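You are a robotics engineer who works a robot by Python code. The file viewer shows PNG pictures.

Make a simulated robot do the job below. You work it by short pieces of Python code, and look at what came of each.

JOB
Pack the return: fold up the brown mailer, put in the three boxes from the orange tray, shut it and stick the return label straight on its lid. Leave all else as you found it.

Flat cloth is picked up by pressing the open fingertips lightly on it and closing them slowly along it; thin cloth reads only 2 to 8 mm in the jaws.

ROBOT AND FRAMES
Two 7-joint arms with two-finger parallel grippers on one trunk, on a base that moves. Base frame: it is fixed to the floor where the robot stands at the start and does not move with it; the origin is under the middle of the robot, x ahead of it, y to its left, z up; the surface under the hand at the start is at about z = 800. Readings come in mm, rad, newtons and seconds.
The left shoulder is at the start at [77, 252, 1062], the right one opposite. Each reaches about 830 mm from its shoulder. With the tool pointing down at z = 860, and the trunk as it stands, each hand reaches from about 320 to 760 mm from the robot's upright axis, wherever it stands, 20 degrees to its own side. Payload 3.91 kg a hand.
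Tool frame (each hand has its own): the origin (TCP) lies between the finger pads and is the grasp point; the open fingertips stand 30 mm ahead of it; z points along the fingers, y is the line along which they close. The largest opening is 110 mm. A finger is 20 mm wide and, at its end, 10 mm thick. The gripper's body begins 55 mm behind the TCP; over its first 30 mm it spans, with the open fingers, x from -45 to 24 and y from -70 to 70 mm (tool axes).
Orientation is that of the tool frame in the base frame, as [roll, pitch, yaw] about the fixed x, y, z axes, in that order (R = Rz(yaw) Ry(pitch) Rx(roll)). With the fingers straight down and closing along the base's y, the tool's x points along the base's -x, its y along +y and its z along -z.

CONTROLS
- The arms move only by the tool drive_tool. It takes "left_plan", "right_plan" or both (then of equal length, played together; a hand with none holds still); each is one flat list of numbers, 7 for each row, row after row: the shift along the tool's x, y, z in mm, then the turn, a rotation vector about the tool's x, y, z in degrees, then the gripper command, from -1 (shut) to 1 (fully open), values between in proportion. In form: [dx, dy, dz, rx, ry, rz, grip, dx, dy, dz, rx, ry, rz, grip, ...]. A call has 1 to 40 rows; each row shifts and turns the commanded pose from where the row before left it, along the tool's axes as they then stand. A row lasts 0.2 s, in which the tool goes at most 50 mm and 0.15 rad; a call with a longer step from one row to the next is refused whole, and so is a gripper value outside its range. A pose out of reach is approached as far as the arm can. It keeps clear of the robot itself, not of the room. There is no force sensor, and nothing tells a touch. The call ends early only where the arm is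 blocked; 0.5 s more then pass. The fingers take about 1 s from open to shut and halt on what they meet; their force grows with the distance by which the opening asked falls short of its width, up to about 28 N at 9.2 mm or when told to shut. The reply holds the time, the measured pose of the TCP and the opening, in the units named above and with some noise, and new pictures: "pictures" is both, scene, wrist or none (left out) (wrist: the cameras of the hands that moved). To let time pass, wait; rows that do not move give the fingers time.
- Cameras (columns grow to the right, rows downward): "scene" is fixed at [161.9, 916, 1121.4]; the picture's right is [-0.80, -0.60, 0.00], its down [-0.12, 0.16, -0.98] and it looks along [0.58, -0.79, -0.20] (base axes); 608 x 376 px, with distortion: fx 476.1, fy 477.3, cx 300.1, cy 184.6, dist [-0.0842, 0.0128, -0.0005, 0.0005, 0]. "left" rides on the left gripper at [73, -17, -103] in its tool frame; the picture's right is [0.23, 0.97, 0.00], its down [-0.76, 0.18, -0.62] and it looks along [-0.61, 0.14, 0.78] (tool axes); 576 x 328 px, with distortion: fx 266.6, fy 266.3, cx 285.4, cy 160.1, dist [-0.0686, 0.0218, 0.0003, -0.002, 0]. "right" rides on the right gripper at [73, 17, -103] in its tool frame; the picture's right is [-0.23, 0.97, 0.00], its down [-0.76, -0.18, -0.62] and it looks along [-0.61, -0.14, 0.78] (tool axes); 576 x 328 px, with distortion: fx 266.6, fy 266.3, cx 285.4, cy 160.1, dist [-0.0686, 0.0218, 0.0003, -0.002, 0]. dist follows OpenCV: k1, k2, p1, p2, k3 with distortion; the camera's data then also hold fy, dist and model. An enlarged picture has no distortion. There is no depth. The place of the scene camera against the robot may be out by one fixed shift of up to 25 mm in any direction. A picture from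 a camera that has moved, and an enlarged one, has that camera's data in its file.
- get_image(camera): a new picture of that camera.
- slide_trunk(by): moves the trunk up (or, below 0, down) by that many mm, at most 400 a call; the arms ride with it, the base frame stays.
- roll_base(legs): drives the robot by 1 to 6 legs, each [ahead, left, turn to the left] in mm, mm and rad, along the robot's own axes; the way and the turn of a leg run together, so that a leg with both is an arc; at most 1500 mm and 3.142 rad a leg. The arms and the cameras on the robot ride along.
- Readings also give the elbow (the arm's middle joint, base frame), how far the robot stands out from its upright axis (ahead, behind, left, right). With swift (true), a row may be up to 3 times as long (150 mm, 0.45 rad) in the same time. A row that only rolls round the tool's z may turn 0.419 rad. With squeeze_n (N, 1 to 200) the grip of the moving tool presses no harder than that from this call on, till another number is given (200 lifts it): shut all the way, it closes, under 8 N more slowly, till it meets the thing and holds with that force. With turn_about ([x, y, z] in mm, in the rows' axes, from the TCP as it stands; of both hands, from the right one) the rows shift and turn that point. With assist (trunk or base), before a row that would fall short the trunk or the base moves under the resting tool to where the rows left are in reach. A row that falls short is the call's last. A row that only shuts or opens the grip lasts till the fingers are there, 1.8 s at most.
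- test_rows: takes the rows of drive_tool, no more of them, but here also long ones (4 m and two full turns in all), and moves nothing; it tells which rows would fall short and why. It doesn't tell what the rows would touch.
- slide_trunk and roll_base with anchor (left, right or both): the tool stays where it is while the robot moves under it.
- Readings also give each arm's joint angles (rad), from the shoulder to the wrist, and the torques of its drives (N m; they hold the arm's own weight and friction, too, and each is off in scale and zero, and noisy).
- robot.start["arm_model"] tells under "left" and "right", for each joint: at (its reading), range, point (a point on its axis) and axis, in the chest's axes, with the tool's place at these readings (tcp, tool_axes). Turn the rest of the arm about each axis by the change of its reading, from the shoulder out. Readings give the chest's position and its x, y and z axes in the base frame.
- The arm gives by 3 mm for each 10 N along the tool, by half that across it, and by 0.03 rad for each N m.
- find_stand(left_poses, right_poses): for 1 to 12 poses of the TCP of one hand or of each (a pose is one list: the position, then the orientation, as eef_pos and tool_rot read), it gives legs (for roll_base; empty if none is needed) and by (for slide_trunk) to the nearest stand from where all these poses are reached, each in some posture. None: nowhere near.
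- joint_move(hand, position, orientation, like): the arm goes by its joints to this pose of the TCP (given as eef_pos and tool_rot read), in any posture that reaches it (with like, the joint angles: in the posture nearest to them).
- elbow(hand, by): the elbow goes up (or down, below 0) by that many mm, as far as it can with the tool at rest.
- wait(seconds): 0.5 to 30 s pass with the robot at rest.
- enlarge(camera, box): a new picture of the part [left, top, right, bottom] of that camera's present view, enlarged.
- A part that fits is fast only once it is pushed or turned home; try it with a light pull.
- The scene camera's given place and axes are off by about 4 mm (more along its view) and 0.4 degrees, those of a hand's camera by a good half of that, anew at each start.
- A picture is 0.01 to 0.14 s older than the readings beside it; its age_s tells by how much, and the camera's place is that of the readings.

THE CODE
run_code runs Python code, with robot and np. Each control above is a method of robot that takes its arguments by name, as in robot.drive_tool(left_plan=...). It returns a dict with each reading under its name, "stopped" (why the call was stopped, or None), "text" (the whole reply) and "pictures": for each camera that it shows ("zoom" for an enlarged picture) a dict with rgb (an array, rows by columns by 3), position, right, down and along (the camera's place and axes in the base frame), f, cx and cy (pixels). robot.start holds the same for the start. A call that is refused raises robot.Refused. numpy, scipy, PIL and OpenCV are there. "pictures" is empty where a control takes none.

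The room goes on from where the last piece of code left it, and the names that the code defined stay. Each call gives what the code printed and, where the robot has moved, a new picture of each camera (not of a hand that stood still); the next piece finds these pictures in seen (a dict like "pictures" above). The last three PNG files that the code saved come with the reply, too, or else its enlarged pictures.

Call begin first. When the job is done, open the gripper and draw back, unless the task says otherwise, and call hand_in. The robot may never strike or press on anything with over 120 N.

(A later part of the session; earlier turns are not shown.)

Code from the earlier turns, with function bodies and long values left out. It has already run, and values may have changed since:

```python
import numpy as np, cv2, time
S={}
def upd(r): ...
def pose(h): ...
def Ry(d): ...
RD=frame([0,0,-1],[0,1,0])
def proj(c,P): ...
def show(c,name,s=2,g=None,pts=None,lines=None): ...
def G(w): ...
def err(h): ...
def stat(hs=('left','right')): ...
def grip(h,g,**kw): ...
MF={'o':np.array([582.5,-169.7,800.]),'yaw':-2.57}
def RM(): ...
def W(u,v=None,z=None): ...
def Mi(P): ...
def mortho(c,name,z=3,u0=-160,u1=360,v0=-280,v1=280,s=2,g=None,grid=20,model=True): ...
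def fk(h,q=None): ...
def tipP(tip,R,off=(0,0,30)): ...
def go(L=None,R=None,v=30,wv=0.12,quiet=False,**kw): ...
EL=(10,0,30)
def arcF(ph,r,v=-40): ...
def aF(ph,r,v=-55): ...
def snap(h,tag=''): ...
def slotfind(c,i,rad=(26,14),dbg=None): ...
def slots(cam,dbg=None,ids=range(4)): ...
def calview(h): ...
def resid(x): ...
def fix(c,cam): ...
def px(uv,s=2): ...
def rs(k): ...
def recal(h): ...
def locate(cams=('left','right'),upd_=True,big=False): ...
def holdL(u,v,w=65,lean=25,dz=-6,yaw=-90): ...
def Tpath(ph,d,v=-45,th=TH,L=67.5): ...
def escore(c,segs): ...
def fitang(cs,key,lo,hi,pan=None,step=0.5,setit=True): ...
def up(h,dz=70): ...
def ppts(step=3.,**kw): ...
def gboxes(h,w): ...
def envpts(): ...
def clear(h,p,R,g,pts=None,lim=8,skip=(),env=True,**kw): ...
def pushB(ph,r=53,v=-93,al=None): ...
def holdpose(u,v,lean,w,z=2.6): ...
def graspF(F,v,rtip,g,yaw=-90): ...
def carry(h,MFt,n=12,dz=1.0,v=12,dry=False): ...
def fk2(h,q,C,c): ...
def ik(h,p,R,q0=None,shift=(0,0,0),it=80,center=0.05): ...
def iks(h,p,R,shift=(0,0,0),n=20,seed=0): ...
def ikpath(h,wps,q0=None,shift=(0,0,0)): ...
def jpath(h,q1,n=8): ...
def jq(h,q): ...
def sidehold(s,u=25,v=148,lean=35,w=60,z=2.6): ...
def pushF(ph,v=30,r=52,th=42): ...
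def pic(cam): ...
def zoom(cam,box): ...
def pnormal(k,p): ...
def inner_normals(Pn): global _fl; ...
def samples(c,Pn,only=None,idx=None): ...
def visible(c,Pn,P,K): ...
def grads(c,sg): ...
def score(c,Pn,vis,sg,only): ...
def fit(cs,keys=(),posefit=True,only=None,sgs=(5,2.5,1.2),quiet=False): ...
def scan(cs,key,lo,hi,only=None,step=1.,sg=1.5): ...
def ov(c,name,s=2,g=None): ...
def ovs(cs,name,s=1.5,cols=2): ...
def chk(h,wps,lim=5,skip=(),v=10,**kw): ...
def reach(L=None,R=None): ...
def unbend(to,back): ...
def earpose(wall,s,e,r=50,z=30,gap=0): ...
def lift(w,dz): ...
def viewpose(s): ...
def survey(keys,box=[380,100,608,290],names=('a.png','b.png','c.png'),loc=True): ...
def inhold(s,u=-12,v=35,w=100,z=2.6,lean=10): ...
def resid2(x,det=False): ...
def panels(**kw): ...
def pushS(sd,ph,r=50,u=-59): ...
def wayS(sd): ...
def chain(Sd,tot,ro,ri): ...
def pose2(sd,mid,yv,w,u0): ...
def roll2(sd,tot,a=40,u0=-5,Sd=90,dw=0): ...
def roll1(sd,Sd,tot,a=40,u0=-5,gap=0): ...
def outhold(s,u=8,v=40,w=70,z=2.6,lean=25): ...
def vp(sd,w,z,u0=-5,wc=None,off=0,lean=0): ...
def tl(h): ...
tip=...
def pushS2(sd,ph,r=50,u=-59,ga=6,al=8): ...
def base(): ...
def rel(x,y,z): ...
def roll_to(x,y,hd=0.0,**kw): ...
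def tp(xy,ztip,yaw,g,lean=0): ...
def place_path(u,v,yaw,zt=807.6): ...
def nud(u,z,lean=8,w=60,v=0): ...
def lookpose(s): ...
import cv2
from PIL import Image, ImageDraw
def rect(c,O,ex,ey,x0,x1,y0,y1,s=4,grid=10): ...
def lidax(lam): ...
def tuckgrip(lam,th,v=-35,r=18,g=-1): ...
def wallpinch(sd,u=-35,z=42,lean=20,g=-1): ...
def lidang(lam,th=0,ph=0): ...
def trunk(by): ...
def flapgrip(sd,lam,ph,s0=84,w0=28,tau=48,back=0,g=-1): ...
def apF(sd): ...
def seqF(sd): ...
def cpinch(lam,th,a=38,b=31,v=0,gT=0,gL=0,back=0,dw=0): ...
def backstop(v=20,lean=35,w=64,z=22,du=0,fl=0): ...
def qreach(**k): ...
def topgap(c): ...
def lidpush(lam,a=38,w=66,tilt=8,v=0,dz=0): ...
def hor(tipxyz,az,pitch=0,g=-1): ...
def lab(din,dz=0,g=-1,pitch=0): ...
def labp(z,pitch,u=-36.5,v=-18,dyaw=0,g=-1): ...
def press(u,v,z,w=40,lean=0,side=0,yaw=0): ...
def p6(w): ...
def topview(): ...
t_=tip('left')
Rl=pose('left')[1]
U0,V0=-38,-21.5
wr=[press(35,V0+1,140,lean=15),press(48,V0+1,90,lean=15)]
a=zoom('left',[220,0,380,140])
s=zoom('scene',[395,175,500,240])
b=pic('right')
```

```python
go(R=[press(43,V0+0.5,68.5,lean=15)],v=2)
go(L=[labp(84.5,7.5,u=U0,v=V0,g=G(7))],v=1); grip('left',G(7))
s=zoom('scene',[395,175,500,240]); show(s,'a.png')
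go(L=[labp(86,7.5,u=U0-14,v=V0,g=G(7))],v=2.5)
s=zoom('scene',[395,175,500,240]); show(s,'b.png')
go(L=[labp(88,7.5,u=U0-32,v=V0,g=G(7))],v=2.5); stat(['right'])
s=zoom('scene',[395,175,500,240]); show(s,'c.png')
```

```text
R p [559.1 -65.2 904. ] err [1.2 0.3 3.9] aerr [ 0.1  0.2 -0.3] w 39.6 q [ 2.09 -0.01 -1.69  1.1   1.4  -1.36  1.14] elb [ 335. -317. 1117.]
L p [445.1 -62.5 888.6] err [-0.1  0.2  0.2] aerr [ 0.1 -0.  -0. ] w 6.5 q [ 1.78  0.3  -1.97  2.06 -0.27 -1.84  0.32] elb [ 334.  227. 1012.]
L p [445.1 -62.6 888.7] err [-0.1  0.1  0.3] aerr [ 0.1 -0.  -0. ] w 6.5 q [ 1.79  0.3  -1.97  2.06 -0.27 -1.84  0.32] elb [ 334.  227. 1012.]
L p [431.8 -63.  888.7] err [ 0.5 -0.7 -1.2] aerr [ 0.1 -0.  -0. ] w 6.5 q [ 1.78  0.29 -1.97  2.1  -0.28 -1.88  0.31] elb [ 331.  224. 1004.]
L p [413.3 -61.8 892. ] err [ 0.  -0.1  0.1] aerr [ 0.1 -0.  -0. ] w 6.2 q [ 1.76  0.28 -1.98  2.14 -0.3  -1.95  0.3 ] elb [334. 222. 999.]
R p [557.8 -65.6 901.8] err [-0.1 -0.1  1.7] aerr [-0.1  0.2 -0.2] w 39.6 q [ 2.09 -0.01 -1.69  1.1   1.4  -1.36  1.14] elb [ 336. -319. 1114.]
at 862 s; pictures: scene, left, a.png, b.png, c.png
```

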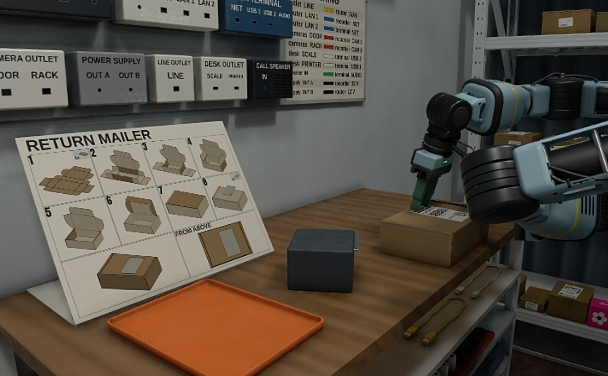

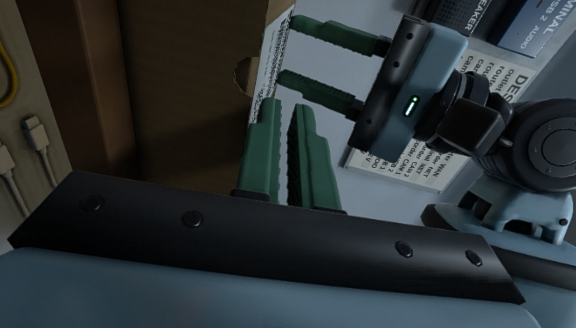

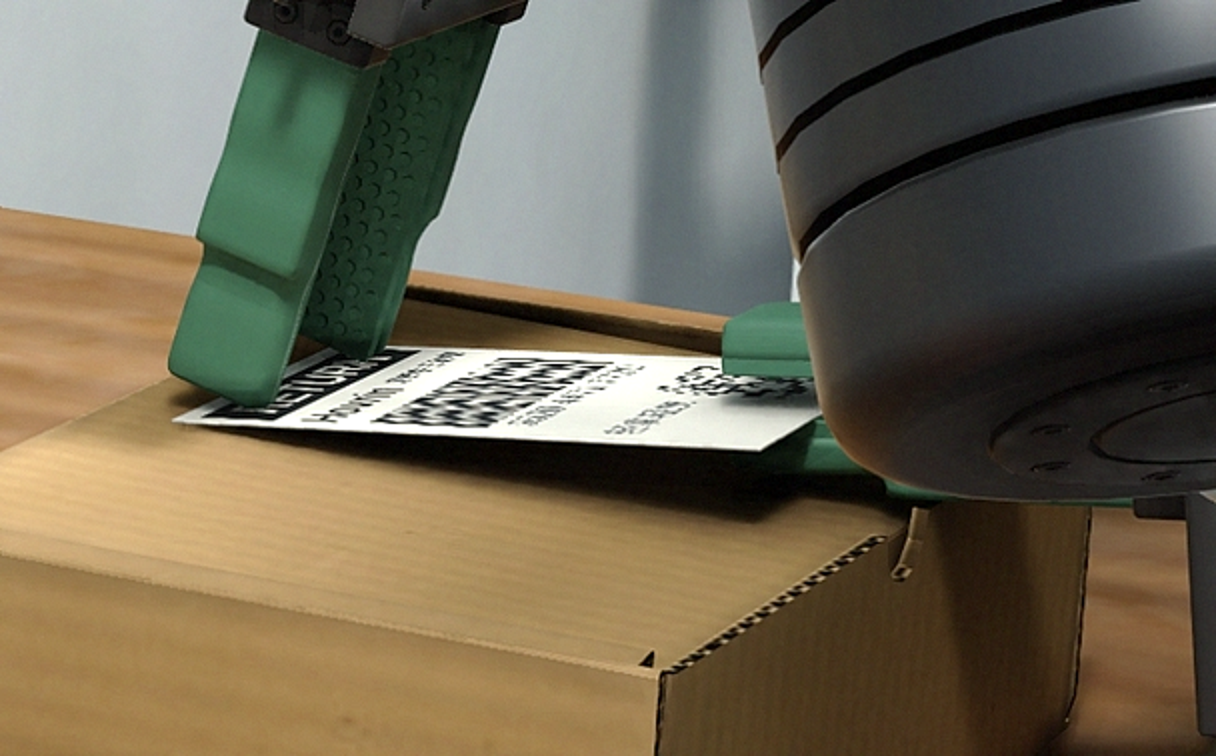

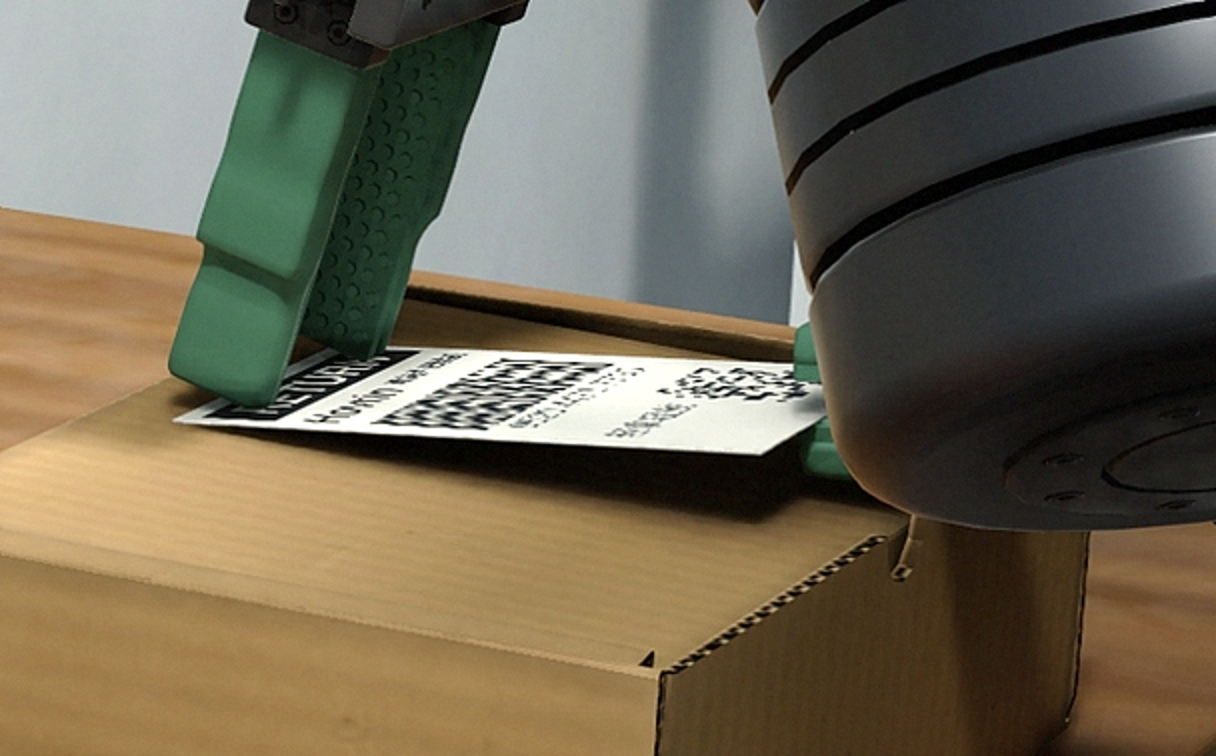

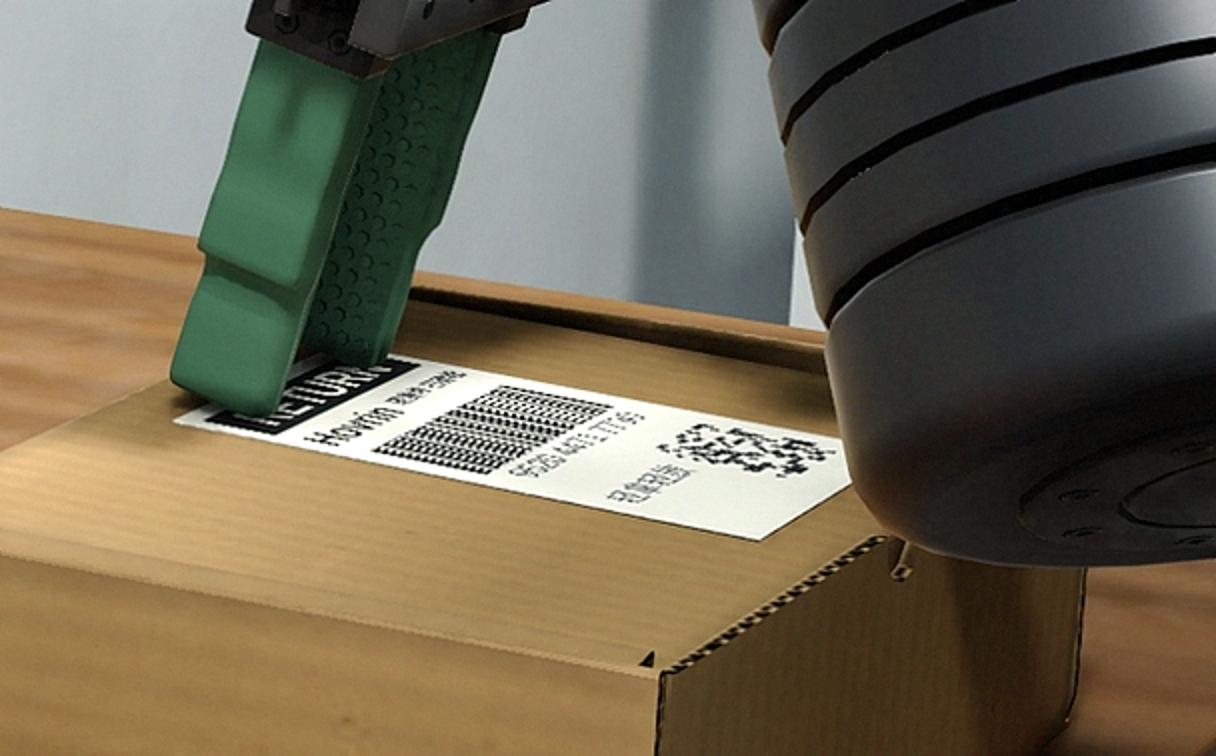

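```python
wl=[hor(W(-75,-10,125),MF['yaw']-3,20,G(20)),hor(W(-85,90,180),-10,50,G(60)),viewpose(1)]
chk('left',wl,lim=5)
if reach(L=wl): go(L=wl,v=20,wv=0.12)
go(R=[press(43,V0+0.5,65,lean=15)],v=2); upd(robot.wait(seconds=1.5))
go(R=[press(43,V0+0.5,85,lean=15)],v=5); go(R=[topview()],v=25,wv=0.12)
b=zoom('right',[150,0,420,200]); show(b,'a.png')
mortho(b,'b.png',z=69,u0=-100,u1=100,v0=-135,v1=135,s=4,model=False)
```

```text
chk left {}
L p [ 457.1   93.1 1050. ] err [-0.5 -0.4  0. ] aerr [ 0.2 -0.2  0.1] w 109.9 q [ 2.26  0.7  -1.44  1.73  1.75 -1.8   0.64] elb [ 298.  345. 1164.]
R p [557.8 -65.3 901.5] err [-0.1  0.2  4.9] aerr [-0.   0.1 -0.2] w 39.8 q [ 2.09 -0.01 -1.7   1.1   1.41 -1.35  1.14] elb [ 336. -318. 1116.]
R p [558.8 -64.4 917.8] err [0.9 1.1 1.2] aerr [-0.1  0.1 -0.2] w 39.5 q [ 2.12 -0.01 -1.68  1.1   1.42 -1.38  1.13] elb [ 335. -315. 1122.]
R p [ 509.   -65.4 1034. ] err [ 1.1 -0.4 -1. ] aerr [ 0.1 -0.1  0.3] w 110.0 q [ 2.22 -0.14 -1.48  0.73  1.78 -1.86  0.91] elb [ 324. -272. 1170.]
at 872 s; pictures: scene, right, left, a.png, b.png
```

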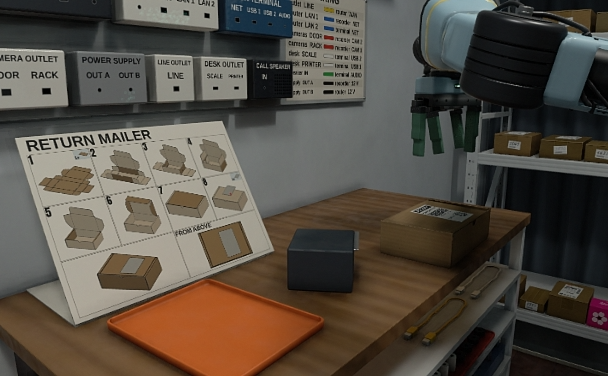

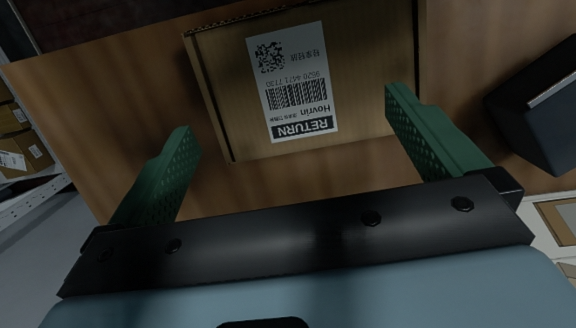

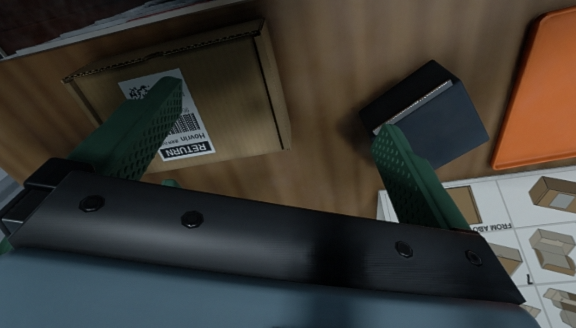

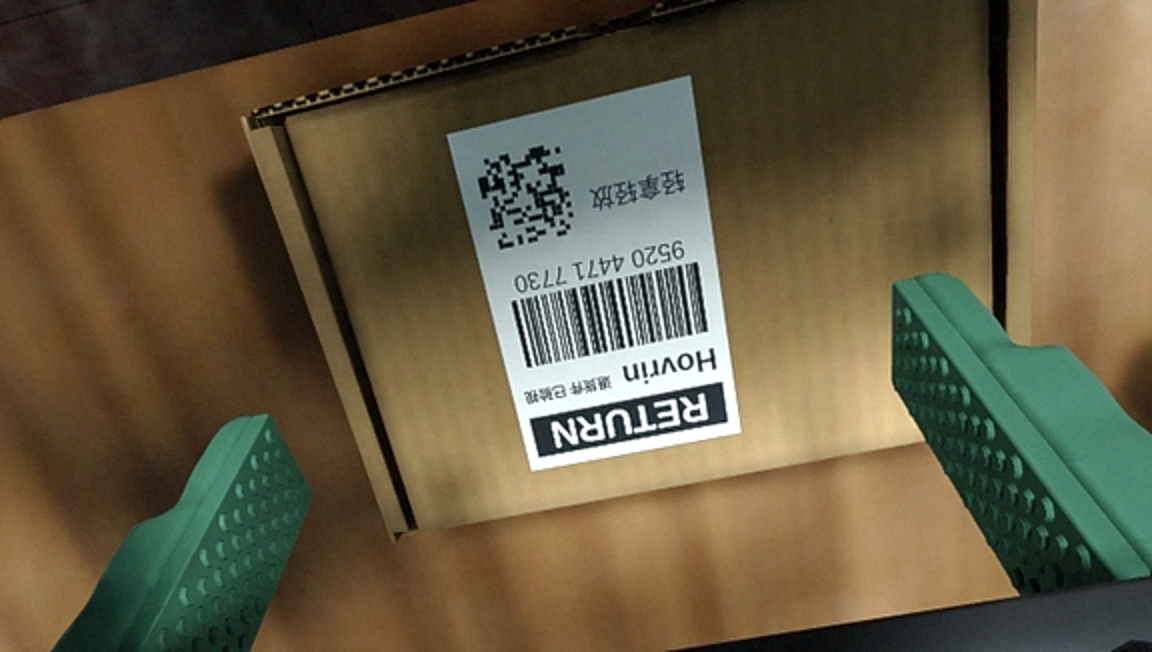

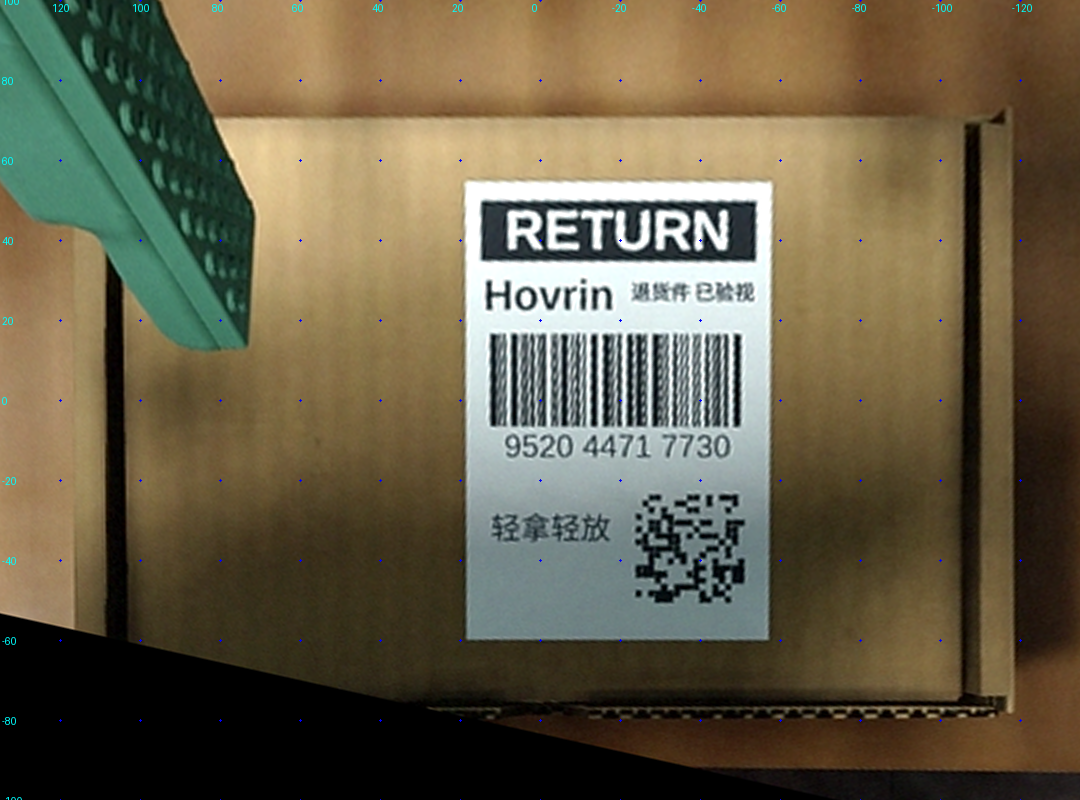

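```python
def zl(u): return 67.9+(u+31)*0.032
VC=-20.3
pts_=[(-3,12),(-24,12),(-46,12),(-46,50),(-24,50),(-3,50),(19,50),(41,50),(41,12),(19,12)]
go(R=[press(-3,VC,110,w=12,lean=1)],v=25,wv=0.12)
for u,w in pts_:
    def P_(dz): 
        R=RM()@Ry(-1.8)@RD; return tipP(W(u,VC,zl(u)+dz),R),R,G(w)
    go(R=[P_(9)],v=12,quiet=True); grip('right',G(w)) if abs(S['right_width']-w)>3 else None
    go(R=[P_(1),P_(-6)],v=3,quiet=True); upd(robot.wait(seconds=1.0))
    print(u,w,'held back by',np.round(err('right')[0],1),'tip z',round(Mi(tip('right'))[2],1))
    go(R=[P_(9)],v=6,quiet=True)
go(R=[topview()],v=25,wv=0.12)
b=zoom('right',[150,0,420,200]); mortho(b,'a.png',z=69,u0=-100,u1=100,v0=-135,v1=135,s=4,model=False)
s=zoom('scene',[370,180,510,280]); show(s,'b.png')
```

```text
R p [518.5 -63.4 939.6] err [-1.   0.3 -0.6] aerr [ 0.   0.  -0.1] w 11.4 q [ 2.09 -0.02 -1.55  1.06  1.56 -1.59  1.07] elb [ 337. -311. 1122.]
-3 12 held back by [-0.7  0.5  6.4] tip z 69.2
-24 12 held back by [ 0.2 -0.5  6.1] tip z 68.2
-46 12 held back by [ 0.3 -0.5  5.6] tip z 67.0
-46 50 held back by [0.2 0.1 5.8] tip z 67.2
-24 50 held back by [-0.7  0.7  6.4] tip z 68.5
-3 50 held back by [ 0.6 -0.   6.4] tip z 69.2
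19 50 held back by [0.6 0.4 5.2] tip z 68.7
41 50 held back by [-0.7 -0.2  5.4] tip z 69.6
41 12 held back by [-0.5 -0.7  7.1] tip z 71.3
19 12 held back by [-0.3  0.3  5.7] tip z 69.2
R p [ 506.5  -64.3 1034.3] err [-1.4  0.7 -0.7] aerr [-0.1  0.1 -0.1] w 109.9 q [ 2.16 -0.16 -1.29  0.73  1.6  -1.94  0.93] elb [ 325. -269. 1154.]
at 918 s; pictures: scene, a.png, b.png
```

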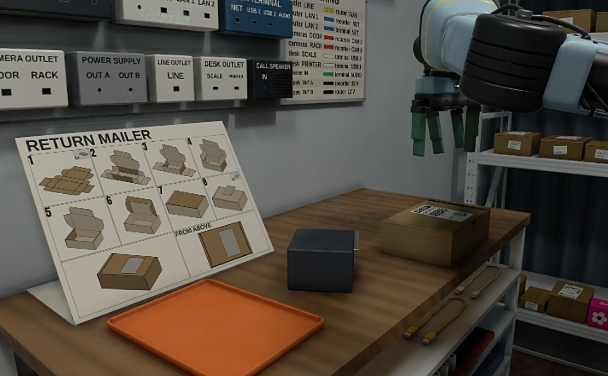

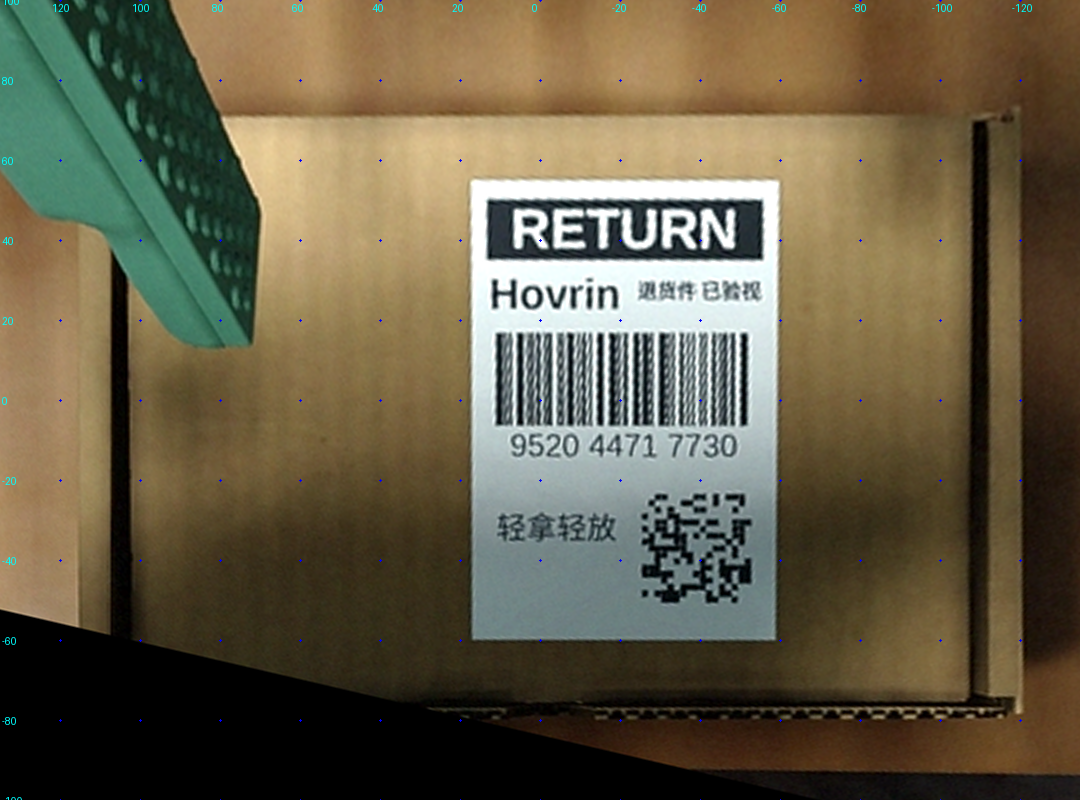

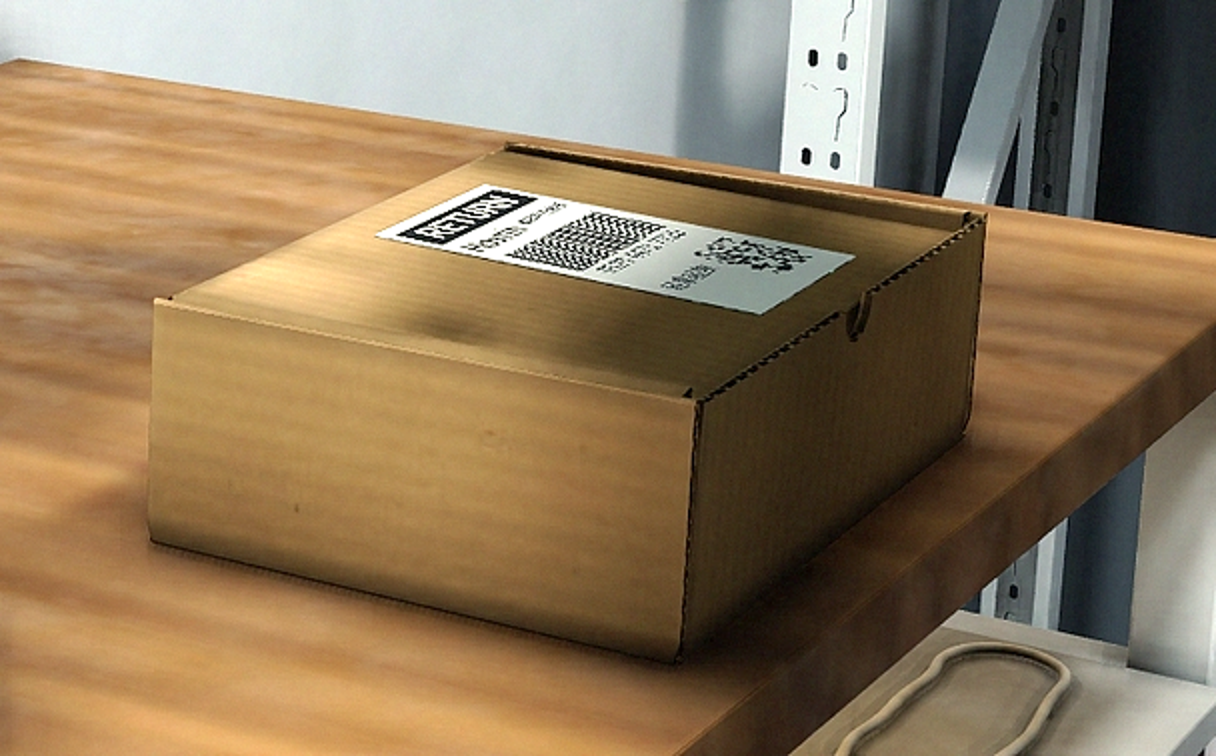

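```python
def labelmeas(c):
    s=4; us=np.arange(90,-90,-1/s); vs=np.arange(125,-128,-1/s); V,U=np.meshgrid(vs,us)
    P=MF['o']+(np.c_[U.ravel(),V.ravel(),zl(U.ravel())])@RM().T; uv=proj(c,P)
    im=cv2.remap(c['rgb'].astype(np.float32),uv[:,0].reshape(U.shape).astype(np.float32),uv[:,1].reshape(U.shape).astype(np.float32),cv2.INTER_CUBIC)
    bl=im[...,2]/(im[...,0]+1); g=im.mean(2)
    def vedge(img,v0,urange,sgn,hw=4):
        out=[]
        for u in urange:
            i=int((90-u)*s); j0=int((125-v0-hw)*s); row=img[i-4:i+5,j0:j0+2*hw*s].mean(0); d=np.clip(sgn*np.gradient(row),0,None)**3
            out.append((u,vs[j0:j0+2*hw*s]@d/d.sum()))
        k,b=np.polyfit(*np.array(out).T,1); return round(b,2),round(np.degrees(np.arctan(k)),2)
    ur=np.arange(-50,50,5)
    return dict(labL=vedge(bl,17.5,ur,1,hw=3) ,labR=vedge(bl,-59,ur,-1,hw=3),lidR=vedge(g,-107,np.arange(-65,62,5),-1),lidL=vedge(g,103,np.arange(-45,25,5),1))
print('before',labelmeas(b))
Rp=RM()@Ry(-1.8)@RD
def Q_(v,dz): return tipP(W(-3,v,zl(-3)+dz),Rp),Rp,G(30)
go(R=[Q_(VC,40),Q_(VC,6)],v=20,wv=0.12,quiet=True); go(R=[Q_(VC,-1.5)],v=2); go(R=[Q_(VC+5,-1.5)],v=1); go(R=[Q_(VC+5,10)],v=4,quiet=True)
go(R=[topview()],v=25,wv=0.12)
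b2=zoom('right',[150,0,420,200]); mortho(b2,'a.png',z=69,u0=-100,u1=100,v0=-135,v1=135,s=4,model=False)
```

```text
before {'labL': (np.float64(17.51), np.float64(-0.13)), 'labR': (np.float64(-59.51), np.float64(0.04)), 'lidR': (np.float64(-107.47), np.float64(0.18)), 'lidL': (np.float64(102.88), np.float64(0.28))}
R p [509.1 -62.3 899.8] err [0.  1.1 2.5] aerr [-0.   0.1 -0.1] w 29.4 q [ 2.    0.   -1.49  1.14  1.44 -1.6   1.12] elb [ 335. -321. 1080.]
R p [509.2 -59.3 898.4] err [-0.  -0.9  1.1] aerr [-0.1  0.1 -0.1] w 29.3 q [ 2.01 -0.01 -1.49  1.13  1.44 -1.6   1.12] elb [ 333. -317. 1078.]
R p [ 505.6  -63.6 1034.6] err [-2.3  1.4 -0.4] aerr [ 0.1 -0.3 -0.1] w 110.1 q [ 2.18 -0.14 -1.32  0.75  1.64 -1.93  0.94] elb [ 326. -273. 1152.]
at 925 s; pictures: scene, a.png
```

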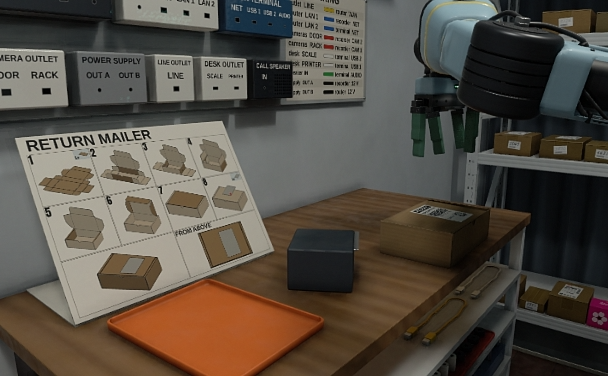

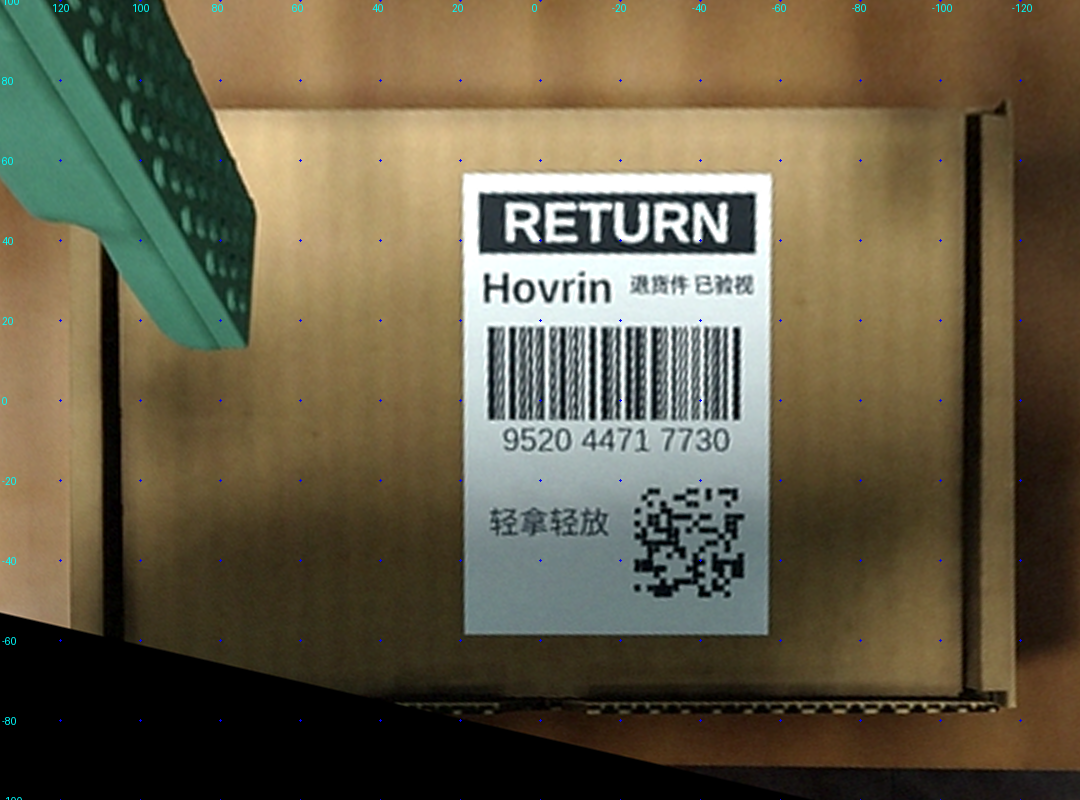

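```python
print('after',labelmeas(b2))
wl=[(rel(400,270,1060),RD,1)]; wr=[(rel(400,-280,1060),RD,1)]
if reach(L=wl,R=wr): go(L=wl,R=wr,v=30)
s0=zoom('scene',[370,180,510,280])
upd(robot.wait(seconds=25))
s1=zoom('scene',[370,180,510,280]); show(s1,'a.png')
print('mailer picture change over the wait',np.abs(cv2.GaussianBlur(s0['rgb'].astype(np.float32),(0,0),1.5)-cv2.GaussianBlur(s1['rgb'].astype(np.float32),(0,0),1.5)).max())
now=pic('scene')['rgb']; st_=robot.start['pictures']['scene']['rgb']
Image.fromarray(np.vstack([st_,now]).astype(np.uint8)).resize((912,1128)).save('b.png')
```

```text
after {'labL': (np.float64(19.13), np.float64(-1.0)), 'labR': (np.float64(-57.64), np.float64(0.04)), 'lidR': (np.float64(-105.66), np.float64(0.16)), 'lidL': (np.float64(105.07), np.float64(0.31))}
L p [ 353.2  171.7 1059.4] err [-0.4 -0.5 -0.6] aerr [ 0.  -0.  -0.2] w 109.9 q [ 2.34  1.06 -1.43  2.14  1.89 -1.81  1.17] elb [ 213.  435. 1165.]
R p [ 331.7 -377.5 1059.3] err [-1.  -0.1 -0.7] aerr [-0.  -0.2 -0.1] w 110.1 q [ 2.34  1.08 -1.43  2.14  1.89 -1.82  1.08] elb [ 167. -623. 1164.]
mailer picture change over the wait 3.3583755
at 952 s; pictures: scene, right, left, a.png, b.png
```

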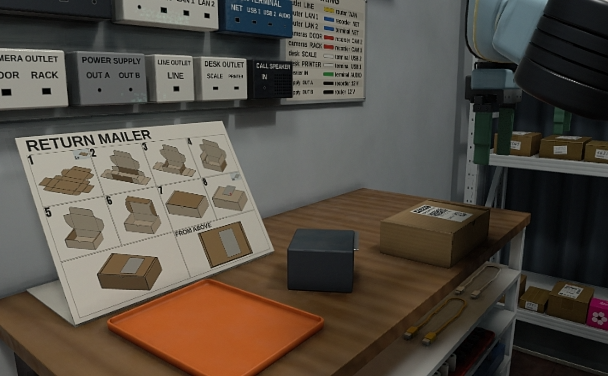

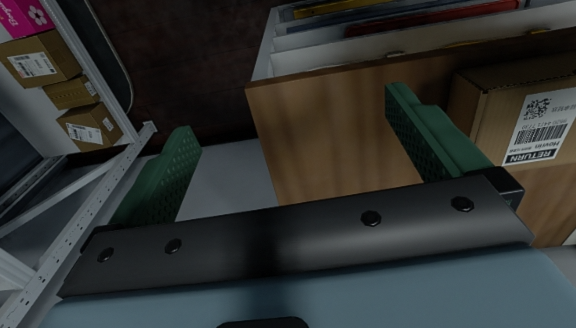

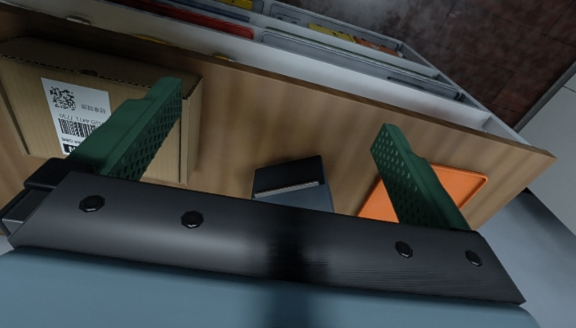

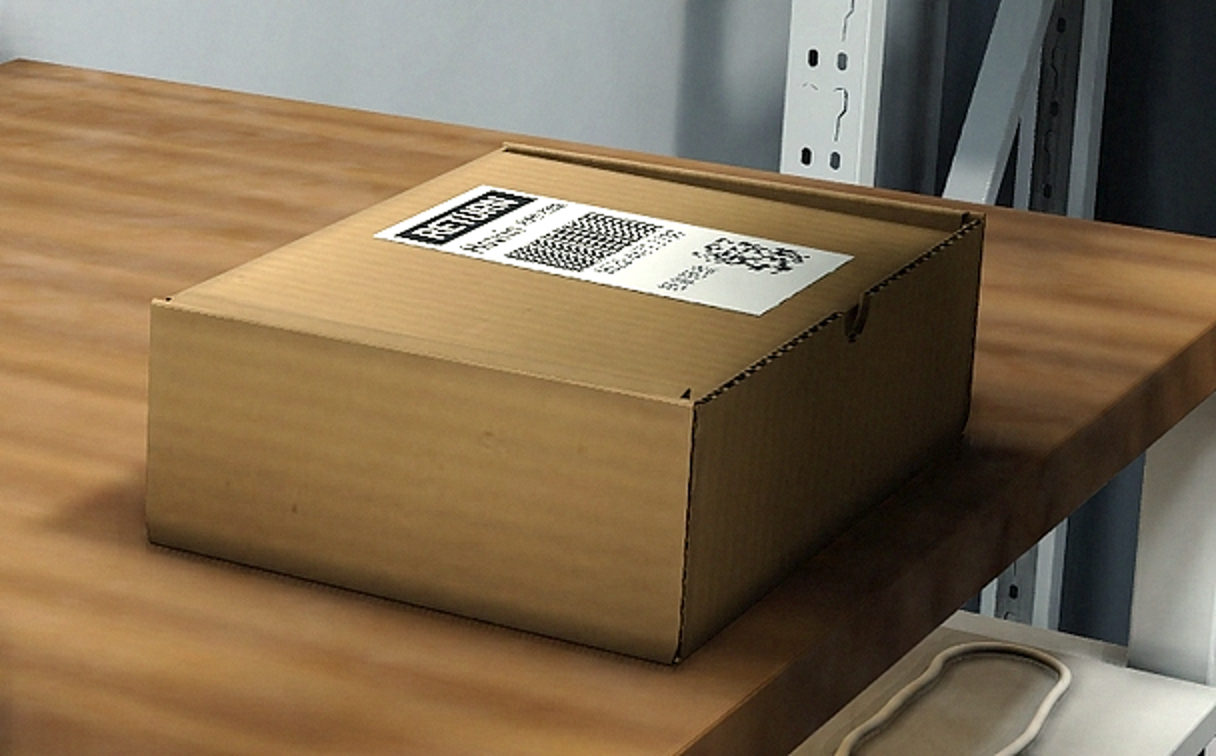

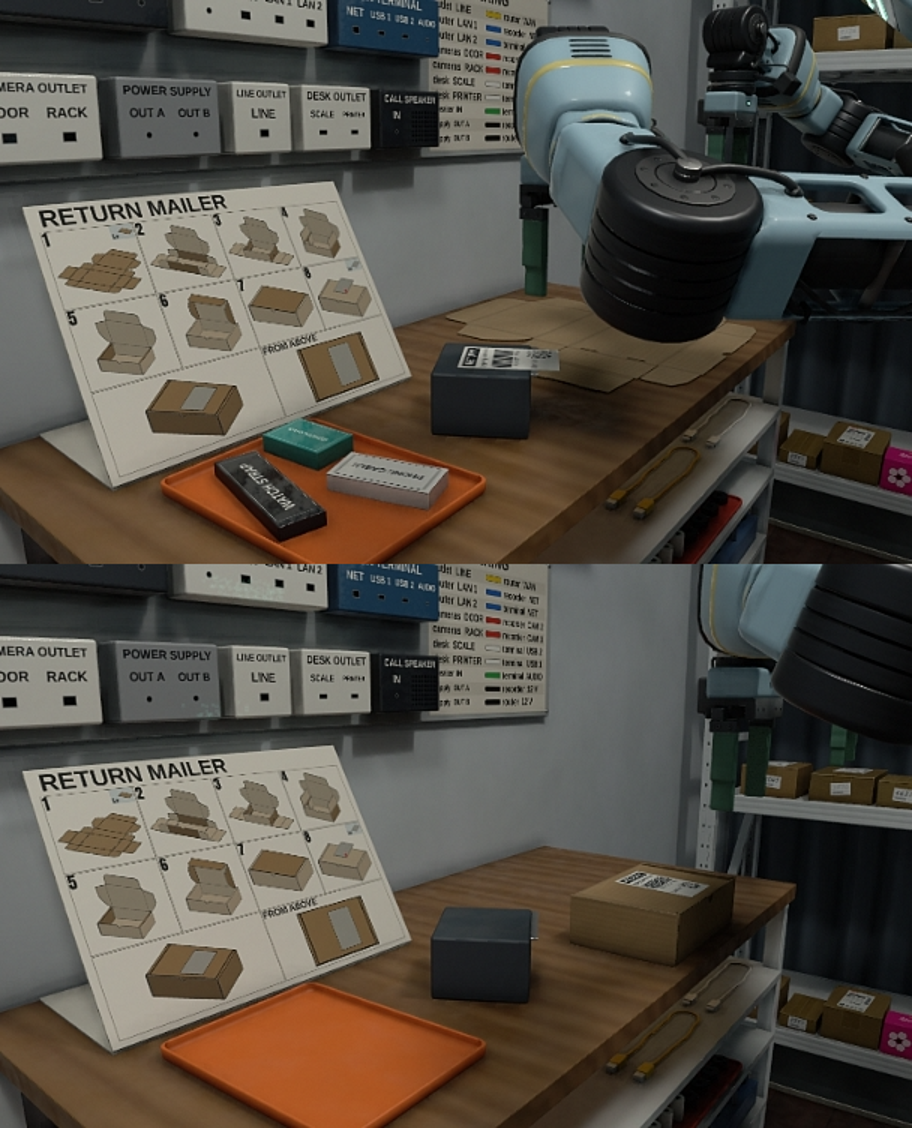

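Request:
hand_in()

```text
Handed in.
```

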